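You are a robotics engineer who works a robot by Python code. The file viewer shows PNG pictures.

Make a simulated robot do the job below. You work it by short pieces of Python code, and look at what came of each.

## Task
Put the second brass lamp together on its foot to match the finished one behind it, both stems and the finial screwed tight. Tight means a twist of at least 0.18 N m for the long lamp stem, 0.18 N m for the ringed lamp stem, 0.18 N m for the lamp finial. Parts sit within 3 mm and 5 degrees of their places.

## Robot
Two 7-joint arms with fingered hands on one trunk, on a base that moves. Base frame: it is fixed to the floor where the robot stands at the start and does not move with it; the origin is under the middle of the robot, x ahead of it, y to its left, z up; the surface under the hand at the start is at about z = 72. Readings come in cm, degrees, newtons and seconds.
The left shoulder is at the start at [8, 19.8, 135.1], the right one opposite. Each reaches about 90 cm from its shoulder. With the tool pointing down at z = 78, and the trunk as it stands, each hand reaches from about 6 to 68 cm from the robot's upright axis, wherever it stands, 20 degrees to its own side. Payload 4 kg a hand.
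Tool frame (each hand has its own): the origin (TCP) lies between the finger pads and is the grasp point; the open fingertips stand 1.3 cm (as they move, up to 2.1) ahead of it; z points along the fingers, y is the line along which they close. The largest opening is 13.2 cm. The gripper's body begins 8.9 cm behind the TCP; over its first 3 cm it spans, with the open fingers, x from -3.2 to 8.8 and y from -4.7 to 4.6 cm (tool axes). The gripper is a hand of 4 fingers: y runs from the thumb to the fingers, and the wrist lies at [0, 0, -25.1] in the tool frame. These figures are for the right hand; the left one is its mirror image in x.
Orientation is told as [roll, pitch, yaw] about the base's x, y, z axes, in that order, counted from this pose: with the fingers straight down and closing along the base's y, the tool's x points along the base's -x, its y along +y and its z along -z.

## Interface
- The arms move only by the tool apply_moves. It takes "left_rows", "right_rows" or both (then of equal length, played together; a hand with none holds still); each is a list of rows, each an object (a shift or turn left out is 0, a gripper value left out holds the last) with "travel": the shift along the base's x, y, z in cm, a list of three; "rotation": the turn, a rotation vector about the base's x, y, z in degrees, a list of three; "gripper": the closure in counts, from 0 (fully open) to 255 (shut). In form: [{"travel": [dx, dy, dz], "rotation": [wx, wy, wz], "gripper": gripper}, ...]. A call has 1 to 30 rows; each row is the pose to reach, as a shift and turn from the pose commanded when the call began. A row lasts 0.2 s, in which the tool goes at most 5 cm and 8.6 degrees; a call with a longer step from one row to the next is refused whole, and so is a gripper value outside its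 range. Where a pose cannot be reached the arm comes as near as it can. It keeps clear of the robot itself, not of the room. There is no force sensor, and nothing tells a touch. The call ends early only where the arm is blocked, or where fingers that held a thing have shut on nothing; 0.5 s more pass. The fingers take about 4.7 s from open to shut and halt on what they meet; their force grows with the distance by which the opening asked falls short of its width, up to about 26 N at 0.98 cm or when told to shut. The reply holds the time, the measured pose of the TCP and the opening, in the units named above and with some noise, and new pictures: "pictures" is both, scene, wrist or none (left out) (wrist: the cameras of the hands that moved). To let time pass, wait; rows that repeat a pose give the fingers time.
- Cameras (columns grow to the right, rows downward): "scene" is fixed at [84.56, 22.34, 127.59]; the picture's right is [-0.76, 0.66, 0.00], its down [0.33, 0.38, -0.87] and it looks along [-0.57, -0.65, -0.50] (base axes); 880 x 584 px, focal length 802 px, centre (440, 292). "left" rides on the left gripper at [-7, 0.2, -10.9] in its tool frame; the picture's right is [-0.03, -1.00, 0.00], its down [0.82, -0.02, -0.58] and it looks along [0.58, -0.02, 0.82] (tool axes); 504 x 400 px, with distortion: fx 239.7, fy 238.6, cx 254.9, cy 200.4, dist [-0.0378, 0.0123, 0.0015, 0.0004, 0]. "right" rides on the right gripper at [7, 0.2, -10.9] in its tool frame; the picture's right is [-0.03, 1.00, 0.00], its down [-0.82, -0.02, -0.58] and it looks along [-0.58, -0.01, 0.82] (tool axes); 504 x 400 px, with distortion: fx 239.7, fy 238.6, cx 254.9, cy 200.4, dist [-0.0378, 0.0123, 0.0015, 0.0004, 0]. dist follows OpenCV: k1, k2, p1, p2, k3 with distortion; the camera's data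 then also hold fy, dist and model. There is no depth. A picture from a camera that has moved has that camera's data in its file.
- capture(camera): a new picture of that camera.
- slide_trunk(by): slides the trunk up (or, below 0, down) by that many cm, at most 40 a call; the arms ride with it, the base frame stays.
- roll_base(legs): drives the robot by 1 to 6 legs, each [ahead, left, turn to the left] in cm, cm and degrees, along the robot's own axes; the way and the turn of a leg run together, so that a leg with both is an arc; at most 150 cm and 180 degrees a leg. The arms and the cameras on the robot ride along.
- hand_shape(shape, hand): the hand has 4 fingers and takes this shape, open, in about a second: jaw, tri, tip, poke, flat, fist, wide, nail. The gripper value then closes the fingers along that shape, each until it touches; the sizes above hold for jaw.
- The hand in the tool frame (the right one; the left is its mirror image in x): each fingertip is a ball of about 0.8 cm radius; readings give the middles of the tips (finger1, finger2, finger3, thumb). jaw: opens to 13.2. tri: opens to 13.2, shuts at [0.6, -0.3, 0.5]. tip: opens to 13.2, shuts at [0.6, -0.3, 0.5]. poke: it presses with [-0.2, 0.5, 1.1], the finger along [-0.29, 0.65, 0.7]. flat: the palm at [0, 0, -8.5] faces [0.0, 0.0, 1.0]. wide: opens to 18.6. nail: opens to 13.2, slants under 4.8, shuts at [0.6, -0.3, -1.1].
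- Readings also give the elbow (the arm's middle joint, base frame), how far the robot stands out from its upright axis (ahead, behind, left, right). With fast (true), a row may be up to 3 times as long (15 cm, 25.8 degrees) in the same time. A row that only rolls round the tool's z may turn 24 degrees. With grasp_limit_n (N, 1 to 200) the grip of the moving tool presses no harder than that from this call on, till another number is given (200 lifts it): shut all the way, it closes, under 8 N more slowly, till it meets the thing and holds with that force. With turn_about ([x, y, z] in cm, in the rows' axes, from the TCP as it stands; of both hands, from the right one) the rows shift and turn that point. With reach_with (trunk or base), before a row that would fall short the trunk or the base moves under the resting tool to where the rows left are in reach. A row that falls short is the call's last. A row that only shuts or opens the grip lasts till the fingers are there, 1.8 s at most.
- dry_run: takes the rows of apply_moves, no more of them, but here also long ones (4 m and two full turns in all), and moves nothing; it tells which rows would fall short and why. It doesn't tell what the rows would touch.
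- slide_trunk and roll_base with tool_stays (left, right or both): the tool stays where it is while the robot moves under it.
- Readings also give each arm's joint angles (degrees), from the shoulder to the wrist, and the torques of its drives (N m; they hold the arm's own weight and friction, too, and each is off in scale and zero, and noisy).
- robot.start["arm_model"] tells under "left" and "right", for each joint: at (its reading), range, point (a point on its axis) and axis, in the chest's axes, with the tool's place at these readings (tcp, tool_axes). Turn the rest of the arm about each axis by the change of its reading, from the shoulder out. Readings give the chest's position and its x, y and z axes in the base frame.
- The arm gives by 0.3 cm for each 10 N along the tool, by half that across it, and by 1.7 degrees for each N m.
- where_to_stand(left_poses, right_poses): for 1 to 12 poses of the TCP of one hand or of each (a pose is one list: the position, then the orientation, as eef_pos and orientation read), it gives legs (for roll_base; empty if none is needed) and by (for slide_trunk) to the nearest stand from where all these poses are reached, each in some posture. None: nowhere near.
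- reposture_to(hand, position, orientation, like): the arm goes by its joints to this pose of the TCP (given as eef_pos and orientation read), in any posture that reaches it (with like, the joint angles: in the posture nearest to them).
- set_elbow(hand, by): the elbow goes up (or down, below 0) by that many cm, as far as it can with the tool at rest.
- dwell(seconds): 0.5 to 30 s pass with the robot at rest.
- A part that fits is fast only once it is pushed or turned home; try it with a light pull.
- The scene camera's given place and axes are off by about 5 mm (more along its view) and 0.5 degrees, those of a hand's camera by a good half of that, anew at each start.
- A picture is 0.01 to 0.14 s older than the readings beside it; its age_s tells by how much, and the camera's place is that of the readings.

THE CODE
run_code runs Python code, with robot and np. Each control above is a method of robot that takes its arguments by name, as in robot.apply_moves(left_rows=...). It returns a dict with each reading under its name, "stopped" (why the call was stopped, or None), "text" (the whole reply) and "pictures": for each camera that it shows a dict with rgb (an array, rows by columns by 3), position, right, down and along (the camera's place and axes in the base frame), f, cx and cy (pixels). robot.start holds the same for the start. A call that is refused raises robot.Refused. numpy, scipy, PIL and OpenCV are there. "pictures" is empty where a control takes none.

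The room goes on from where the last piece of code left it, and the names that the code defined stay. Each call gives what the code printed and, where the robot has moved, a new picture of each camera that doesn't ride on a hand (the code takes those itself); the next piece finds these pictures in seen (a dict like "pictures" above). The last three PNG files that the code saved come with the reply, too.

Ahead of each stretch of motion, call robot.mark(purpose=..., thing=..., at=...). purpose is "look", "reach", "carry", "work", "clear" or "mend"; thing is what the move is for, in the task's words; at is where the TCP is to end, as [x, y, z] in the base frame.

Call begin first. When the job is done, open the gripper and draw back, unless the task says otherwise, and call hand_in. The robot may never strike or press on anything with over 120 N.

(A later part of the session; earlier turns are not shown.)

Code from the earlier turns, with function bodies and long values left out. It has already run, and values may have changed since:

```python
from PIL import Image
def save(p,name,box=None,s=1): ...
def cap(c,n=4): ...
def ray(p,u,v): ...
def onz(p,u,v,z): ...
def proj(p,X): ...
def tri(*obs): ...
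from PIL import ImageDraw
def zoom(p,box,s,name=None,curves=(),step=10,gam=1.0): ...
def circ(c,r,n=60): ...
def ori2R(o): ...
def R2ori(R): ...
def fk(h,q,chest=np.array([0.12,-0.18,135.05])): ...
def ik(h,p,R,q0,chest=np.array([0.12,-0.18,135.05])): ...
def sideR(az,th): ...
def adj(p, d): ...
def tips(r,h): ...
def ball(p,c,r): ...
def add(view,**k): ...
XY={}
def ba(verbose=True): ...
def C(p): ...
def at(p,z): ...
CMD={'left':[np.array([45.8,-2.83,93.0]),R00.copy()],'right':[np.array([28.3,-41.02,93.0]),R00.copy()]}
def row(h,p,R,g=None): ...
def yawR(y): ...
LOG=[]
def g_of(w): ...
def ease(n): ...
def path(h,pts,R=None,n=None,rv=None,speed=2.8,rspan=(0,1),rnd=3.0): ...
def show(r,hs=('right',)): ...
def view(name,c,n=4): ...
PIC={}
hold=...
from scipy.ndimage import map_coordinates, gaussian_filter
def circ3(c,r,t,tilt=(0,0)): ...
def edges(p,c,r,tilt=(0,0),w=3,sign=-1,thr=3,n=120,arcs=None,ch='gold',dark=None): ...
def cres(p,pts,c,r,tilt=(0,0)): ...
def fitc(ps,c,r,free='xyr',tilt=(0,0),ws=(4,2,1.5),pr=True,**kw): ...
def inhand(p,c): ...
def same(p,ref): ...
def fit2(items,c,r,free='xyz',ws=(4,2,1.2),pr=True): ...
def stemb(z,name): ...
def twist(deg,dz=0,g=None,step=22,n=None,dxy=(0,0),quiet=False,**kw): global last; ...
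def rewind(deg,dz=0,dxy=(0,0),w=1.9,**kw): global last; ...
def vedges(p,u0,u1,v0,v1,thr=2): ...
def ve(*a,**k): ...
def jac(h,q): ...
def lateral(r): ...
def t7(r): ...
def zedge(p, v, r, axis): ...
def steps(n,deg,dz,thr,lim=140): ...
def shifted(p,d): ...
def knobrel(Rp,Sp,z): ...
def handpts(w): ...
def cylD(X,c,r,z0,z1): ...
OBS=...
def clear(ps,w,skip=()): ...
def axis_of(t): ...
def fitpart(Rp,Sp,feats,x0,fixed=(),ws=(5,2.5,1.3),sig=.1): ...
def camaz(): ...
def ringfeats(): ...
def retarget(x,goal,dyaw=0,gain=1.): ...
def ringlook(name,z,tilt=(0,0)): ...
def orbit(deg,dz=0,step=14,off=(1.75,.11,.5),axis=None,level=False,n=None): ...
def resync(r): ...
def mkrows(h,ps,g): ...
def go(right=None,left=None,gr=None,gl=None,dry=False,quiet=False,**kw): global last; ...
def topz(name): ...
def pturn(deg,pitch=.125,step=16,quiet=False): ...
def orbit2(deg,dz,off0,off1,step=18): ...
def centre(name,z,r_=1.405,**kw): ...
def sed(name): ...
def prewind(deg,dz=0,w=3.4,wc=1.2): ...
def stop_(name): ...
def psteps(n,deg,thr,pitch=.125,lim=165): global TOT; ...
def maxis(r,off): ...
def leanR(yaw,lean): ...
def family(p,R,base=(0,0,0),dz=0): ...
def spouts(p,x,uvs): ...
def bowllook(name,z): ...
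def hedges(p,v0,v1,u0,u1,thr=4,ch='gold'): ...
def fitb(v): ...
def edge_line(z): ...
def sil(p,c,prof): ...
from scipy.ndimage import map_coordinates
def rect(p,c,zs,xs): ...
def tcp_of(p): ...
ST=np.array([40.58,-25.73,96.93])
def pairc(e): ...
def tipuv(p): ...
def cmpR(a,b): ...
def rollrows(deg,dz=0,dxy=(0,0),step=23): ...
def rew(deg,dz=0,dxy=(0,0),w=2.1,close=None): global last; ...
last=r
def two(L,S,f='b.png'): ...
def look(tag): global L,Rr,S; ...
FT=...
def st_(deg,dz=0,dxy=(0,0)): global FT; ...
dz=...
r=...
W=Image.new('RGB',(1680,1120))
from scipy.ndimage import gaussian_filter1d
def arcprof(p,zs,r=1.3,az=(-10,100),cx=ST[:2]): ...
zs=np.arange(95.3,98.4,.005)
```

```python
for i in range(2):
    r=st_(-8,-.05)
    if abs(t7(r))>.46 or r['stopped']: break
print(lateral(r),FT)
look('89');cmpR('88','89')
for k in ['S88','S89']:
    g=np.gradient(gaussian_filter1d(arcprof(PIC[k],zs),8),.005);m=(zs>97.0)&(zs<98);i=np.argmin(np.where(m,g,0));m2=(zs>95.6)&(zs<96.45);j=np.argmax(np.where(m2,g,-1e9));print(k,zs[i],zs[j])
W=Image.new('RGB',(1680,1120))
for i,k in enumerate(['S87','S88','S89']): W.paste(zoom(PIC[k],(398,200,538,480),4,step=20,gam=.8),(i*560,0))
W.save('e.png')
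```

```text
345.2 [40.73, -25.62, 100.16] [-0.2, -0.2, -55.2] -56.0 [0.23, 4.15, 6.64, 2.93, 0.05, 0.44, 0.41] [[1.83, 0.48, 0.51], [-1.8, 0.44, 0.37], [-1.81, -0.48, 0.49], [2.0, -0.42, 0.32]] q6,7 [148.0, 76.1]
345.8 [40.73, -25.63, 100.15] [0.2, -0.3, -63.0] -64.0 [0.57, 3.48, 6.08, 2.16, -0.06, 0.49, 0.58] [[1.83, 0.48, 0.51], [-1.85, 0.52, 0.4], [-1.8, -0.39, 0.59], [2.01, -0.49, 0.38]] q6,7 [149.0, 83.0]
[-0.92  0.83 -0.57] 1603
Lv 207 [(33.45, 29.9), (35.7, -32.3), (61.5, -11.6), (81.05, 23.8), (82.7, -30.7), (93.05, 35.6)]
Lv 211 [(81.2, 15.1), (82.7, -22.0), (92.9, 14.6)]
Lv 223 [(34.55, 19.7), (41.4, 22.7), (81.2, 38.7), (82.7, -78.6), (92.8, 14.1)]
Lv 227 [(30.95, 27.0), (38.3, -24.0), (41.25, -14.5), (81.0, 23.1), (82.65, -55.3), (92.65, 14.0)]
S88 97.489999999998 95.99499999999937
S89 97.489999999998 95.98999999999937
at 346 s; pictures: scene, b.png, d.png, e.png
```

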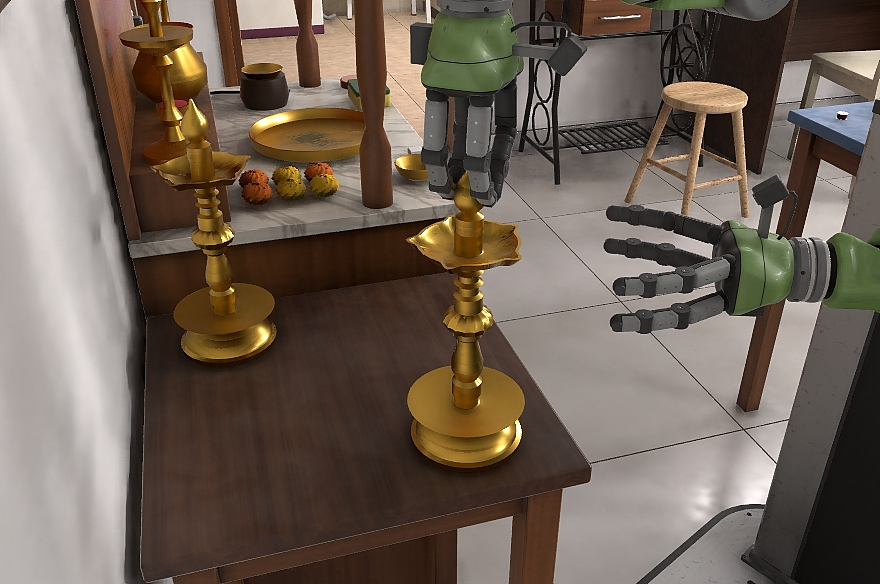

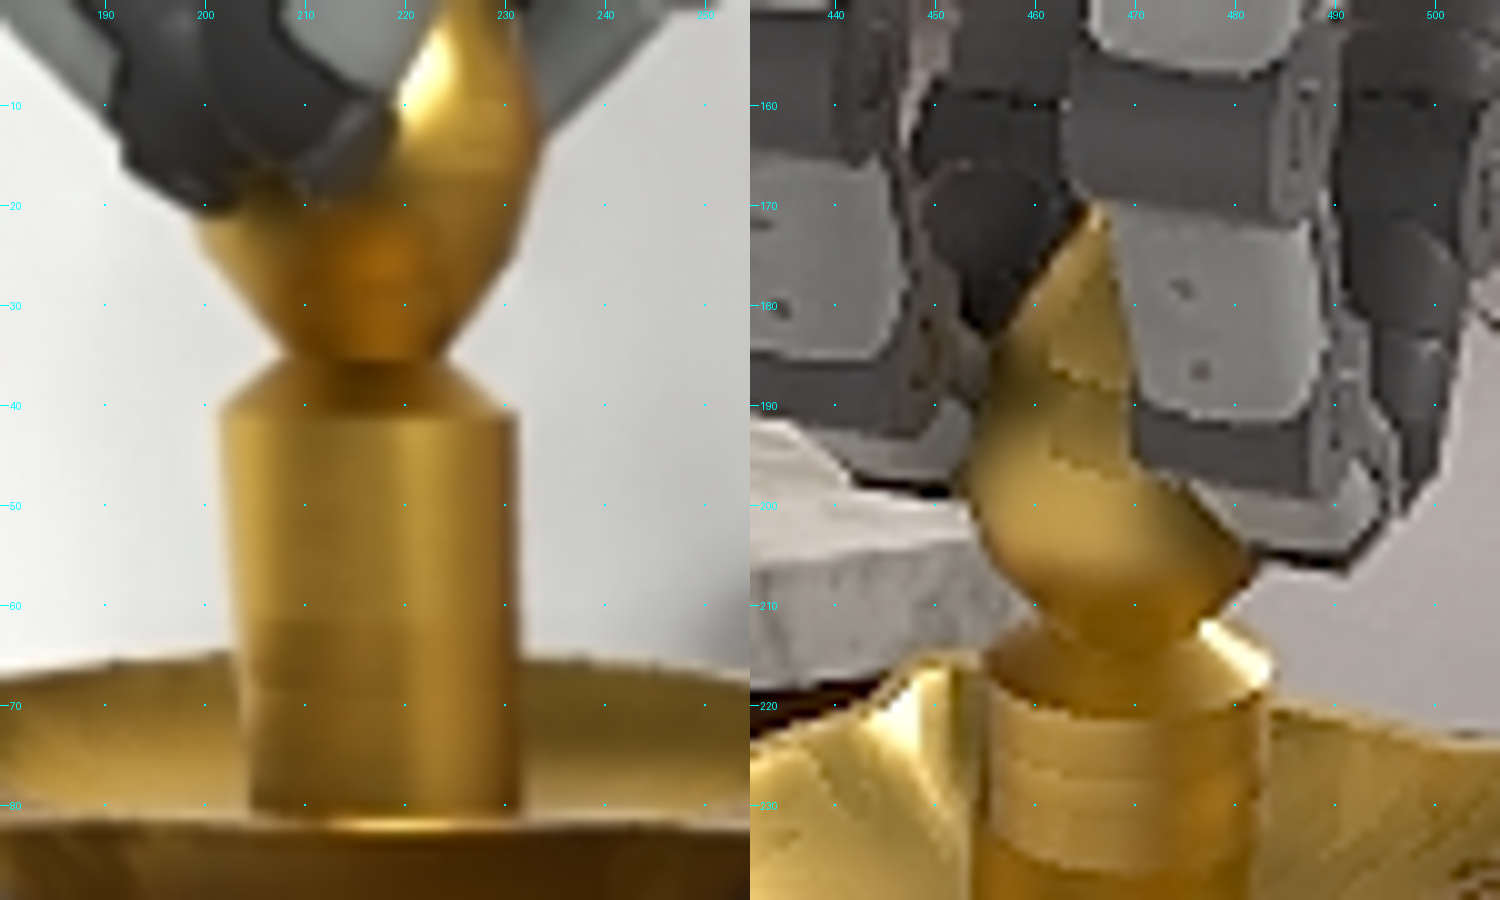

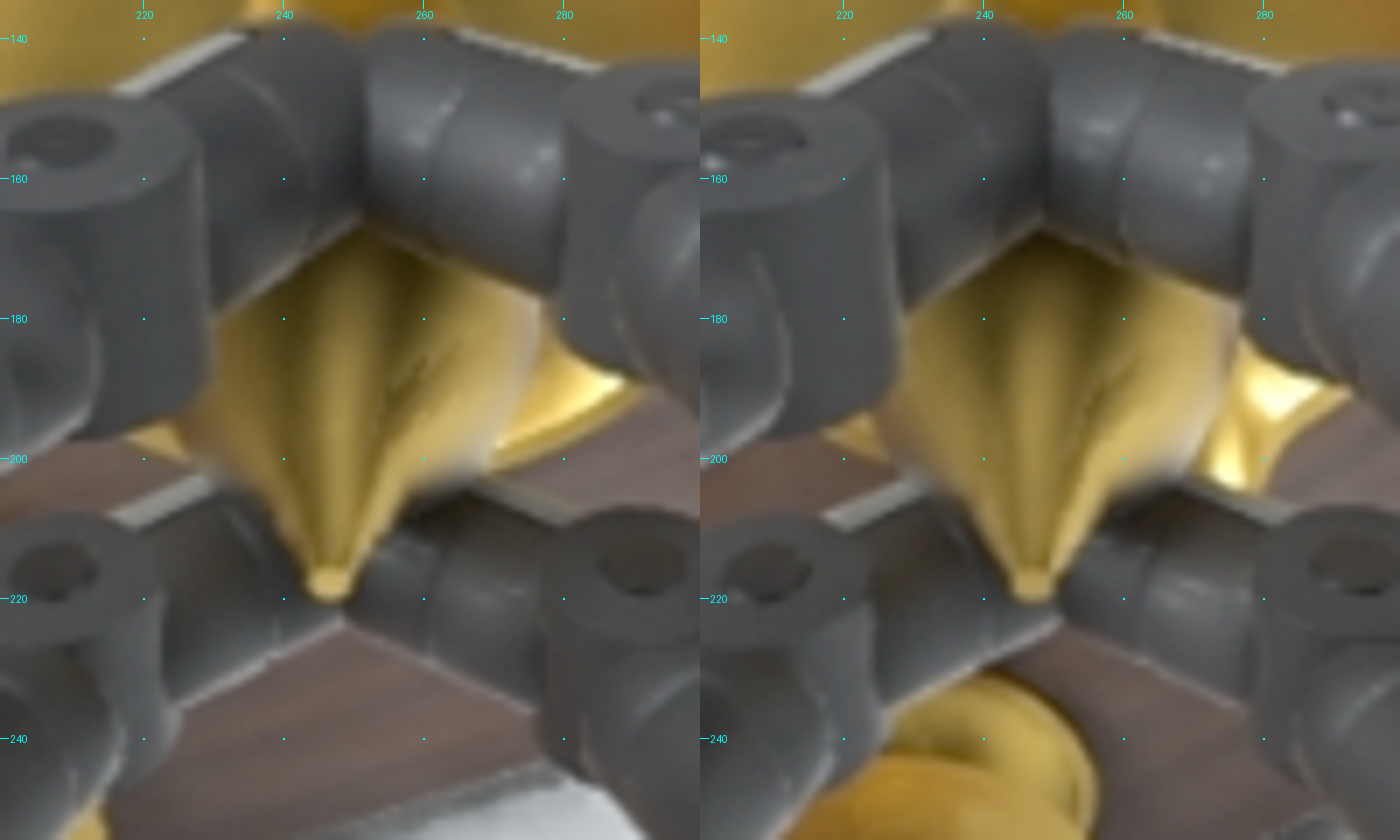

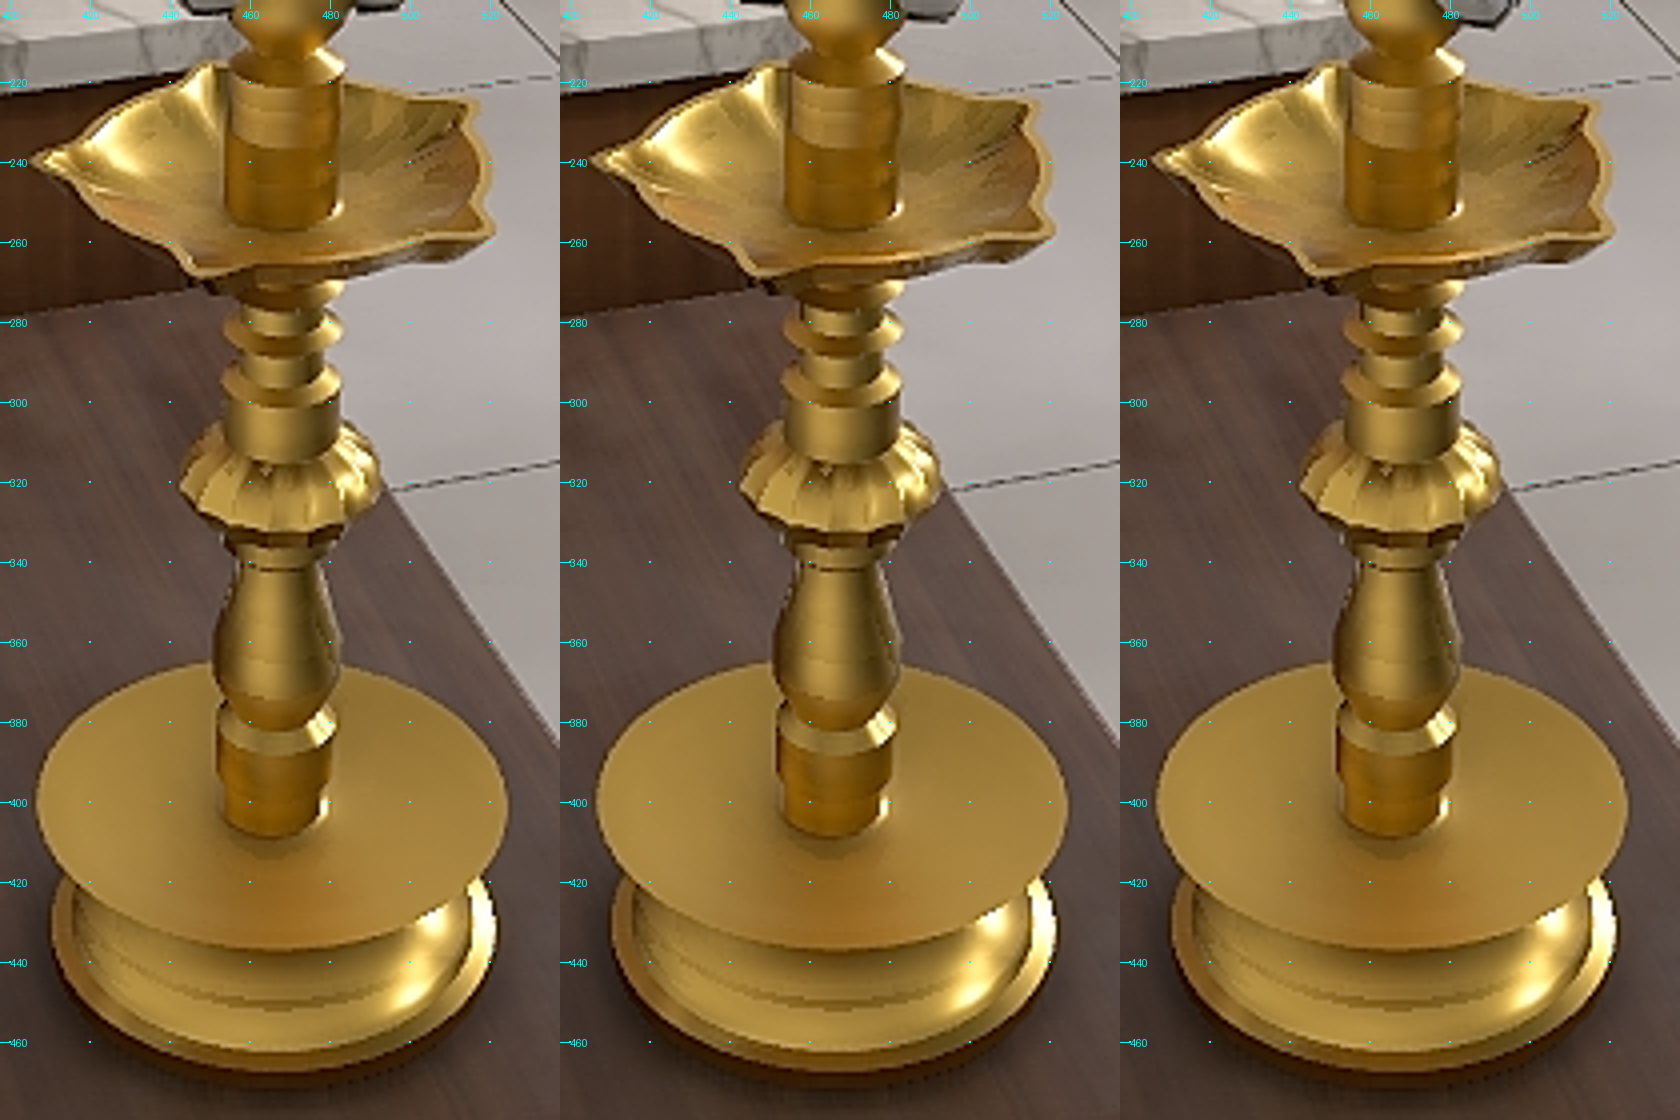

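```python
OBS['newfin']=(np.array([40.62,-25.68]),1.6,95,101);OBS['newtip']=(np.array([40.62,-25.68]),1.0,101,102.7)
p0,R0=CMD['right'];dv=-R0[:,0];ax=np.cross([0,0,-1.],dv)
pe=p0+dv*12.5+[-.8,-.5,4.5]
pr=path('right',[p0+dv*4.5+[0,0,1.8],pe],rv=ax*20,n=9)
print(pe,clear(hold('right')+pr,6.5,skip=('lcam','fin')))
q=np.array(last['right_joint angles']);ch=np.array(last['chest position'])
for p,R in pr:
    q,e=ik('right',p,R,q,chest=ch);print(q.round(0),round(e,3))
ps=hold('right')+pr;gs=[g_of(6.0)]+[g_of(min(13.2,6.0+.6*(i+1))) for i in range(len(pr))]
d=go(ps,gr=gs,dry=True);print(clear([pr[-1]],11.4,skip=('lcam','fin')))
```

```text
[ 45.28 -37.38 104.17] {'refplate': 29.57, 'refstem': 16.07, 'refbowl': 15.06, 'new': 5.04, 'stud': 3.68, 'newbowl': 3.02, 'pillar': 25.2, 'newfin': 1.6, 'newtip': 2.45}
[  9. -18.  57.  73. 119. 148.  84.] 0.0
[ 10. -17.  57.  73. 119. 147.  84.] 0.0
[ 10. -16.  57.  73. 118. 145.  84.] 0.0
[ 11. -15.  57.  74. 117. 143.  84.] 0.0
[ 12. -14.  56.  74. 117. 140.  84.] 0.0
[ 13. -13.  56.  74. 116. 137.  85.] 0.0
[ 14. -12.  55.  75. 116. 134.  85.] 0.0
[ 15. -11.  54.  75. 117. 132.  86.] 0.0
[ 15. -11.  54.  75. 117. 131.  86.] 0.0
10 every row is in reach
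{'refplate': 29.63, 'refstem': 16.22, 'refbowl': 15.18, 'new': 12.83, 'stud': 12.56, 'newbowl': 9.33, 'pillar': 23.02, 'newfin': 9.66, 'newtip': 7.97}
at 346 s; pictures: scene
```

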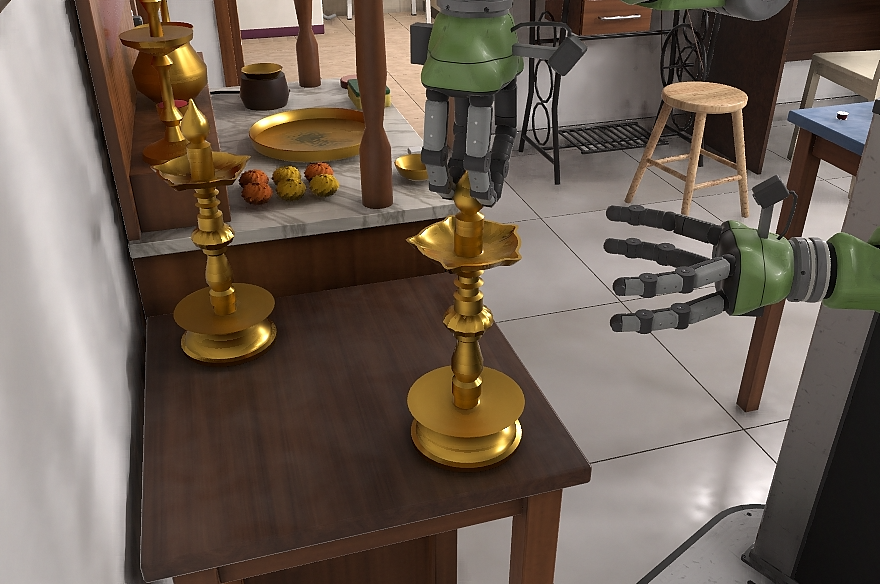

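```python
pe=p0+dv*15+[-2.2,-1,6.5]
pr=path('right',[p0+dv*5+[0,0,2],pe],rv=ax*26,n=10)
cl=clear(hold('right')+pr,5.5,skip=('lcam','fin'));print(pe,cl,clear([pr[-1]],11.5,skip=('lcam','fin')))
q=np.array(last['right_joint angles'])
for p,R in pr: q,e=ik('right',p,R,q,chest=ch)
print(q,e)
ps=hold('right')+pr;gs=[g_of(5.2)]+[g_of(5.2+.55*(i+1)) for i in range(len(pr))]
d=go(ps,gr=gs,dry=True)
if 'every row' in d['text'] and min(cl.values())>.9 and q[5]<150:
    robot.mark(purpose='clear',thing='lamp finial',at=[float(v) for v in pe])
    r=go(ps,gr=gs)
    S=view('S90','scene',8);L=view('L90','left',8);Rr=view('R90','right',4)
    Image.fromarray(L['rgb']).resize((1260,1000),Image.BICUBIC).save('b.png')
    Sf=C(S);xs=np.arange(-8,8,.03);zz=np.arange(104.5,68,-.03);W=Image.new('RGB',(2*len(xs),len(zz)))
    for i,c in enumerate([np.array([50.87,-58.23]),np.array([40.55,-25.77])]):
        im=Image.fromarray(rect(Sf,c,zz,xs));dd=ImageDraw.Draw(im)
        for h in range(70,105,2): y=(104.5-h)/.03;dd.line([0,y,30,y],fill=(0,255,255));dd.text((34,y-5),str(h),fill=(0,255,255));dd.ellipse([len(xs)/2-1,y-1,len(xs)/2+1,y+1],fill=(0,255,255))
        W.paste(im,(i*len(xs),0))
    W.save('f.png')
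```

```text
[ 44.98 -40.12 106.17] {'refplate': 30.46, 'refstem': 14.22, 'refbowl': 14.61, 'new': 4.91, 'stud': 3.28, 'newbowl': 3.02, 'pillar': 23.42, 'newfin': 1.1, 'newtip': 2.0} {'refplate': 30.7, 'refstem': 14.62, 'refbowl': 14.91, 'new': 15.37, 'stud': 14.76, 'newbowl': 11.87, 'pillar': 20.68, 'newfin': 10.61, 'newtip': 9.06}
[ 16.06 -12.6   54.15  78.77 115.5  127.05  85.71] 1.4763164912089651e-05
11 every row is in reach
t 349.1 stopped None chest [-4.34, -0.1, 143.02]
right [44.94, -40.27, 106.04] [-0.2, -25.8, -63.8] cmd [ 44.98 -40.12 106.17] [  0. -26. -64.] w 10.56
  tips [[1.8, 6.13, 0.61], [-1.85, 6.09, 0.58], [-1.79, -6.19, 0.6], [1.82, -6.11, 0.62]]
  q [16.1, -14.1, 55.6, 78.7, 115.6, 126.9, 85.7] tau [-0.53, 8.95, 11.94, 7.12, -0.4, -0.45, 0.02]
at 349 s; pictures: scene, b.png, f.png
```

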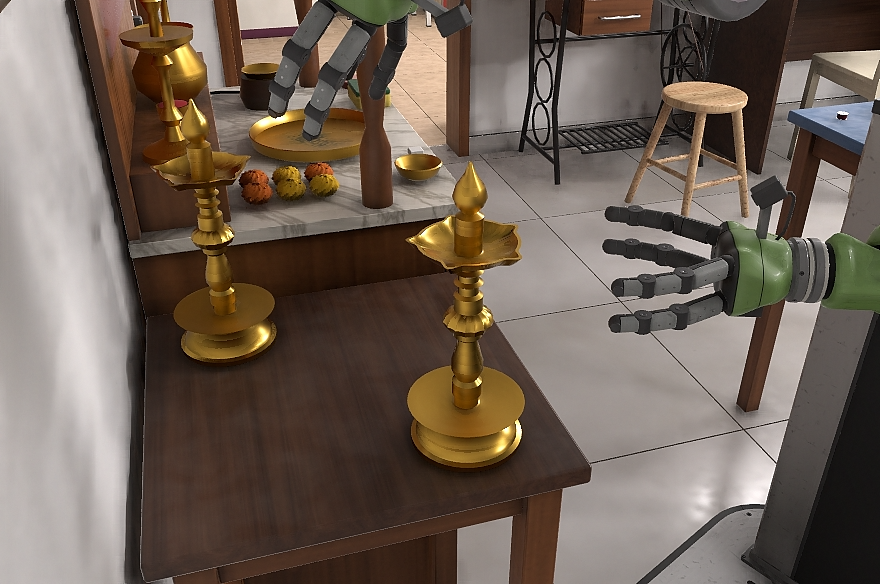

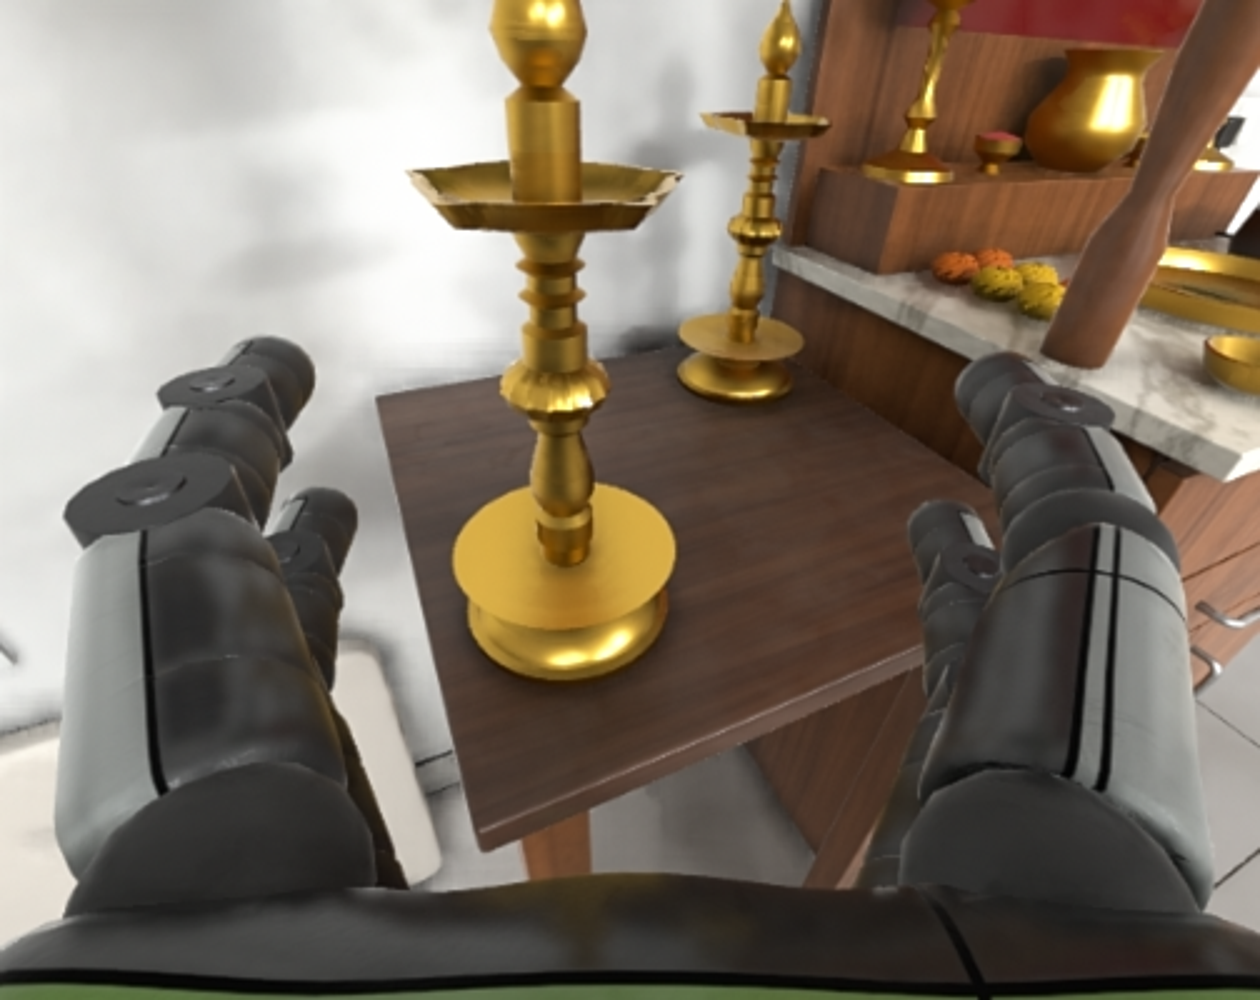

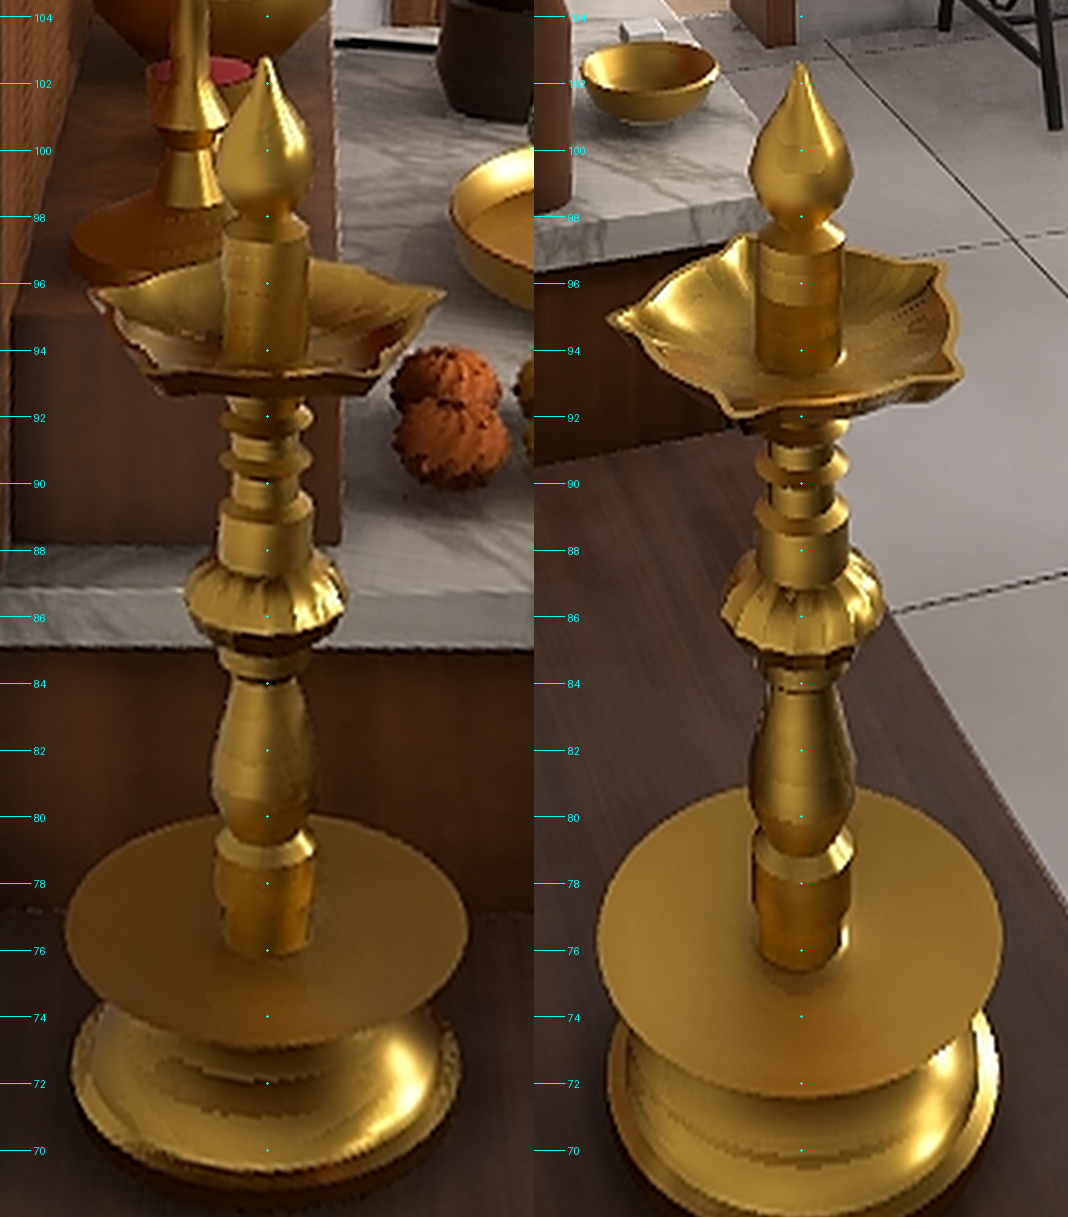

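```python
S0=robot.start['pictures']['scene']['rgb'].astype(float);S1=PIC['S90']['rgb'].astype(float)
D=np.abs(gaussian_filter(S1*np.median(S0/(S1+1))-S0,(1,1,0))).max(2)
W=Image.new('RGB',(1760,584));W.paste(Image.fromarray(S0.astype(np.uint8)),(0,0));W.paste(Image.fromarray((D*4).clip(0,255).astype(np.uint8)),(880,0));W.save('g.png')
print('foot moved',np.linalg.norm(XY['foot']-[40.55,-25.77]))
```

```text
foot moved 4.088603518965923
at 349 s; pictures: g.png
```

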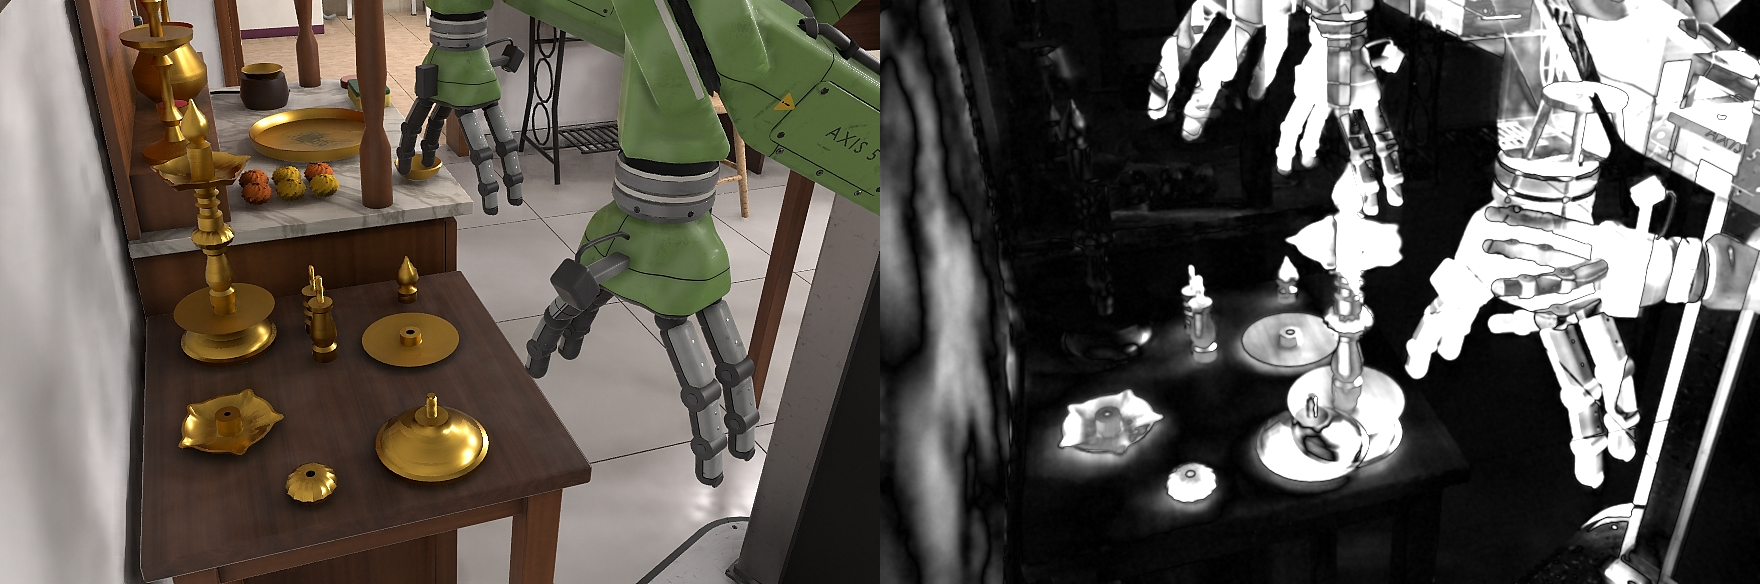

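Request:
hand_in()

```text
Handed in.
```

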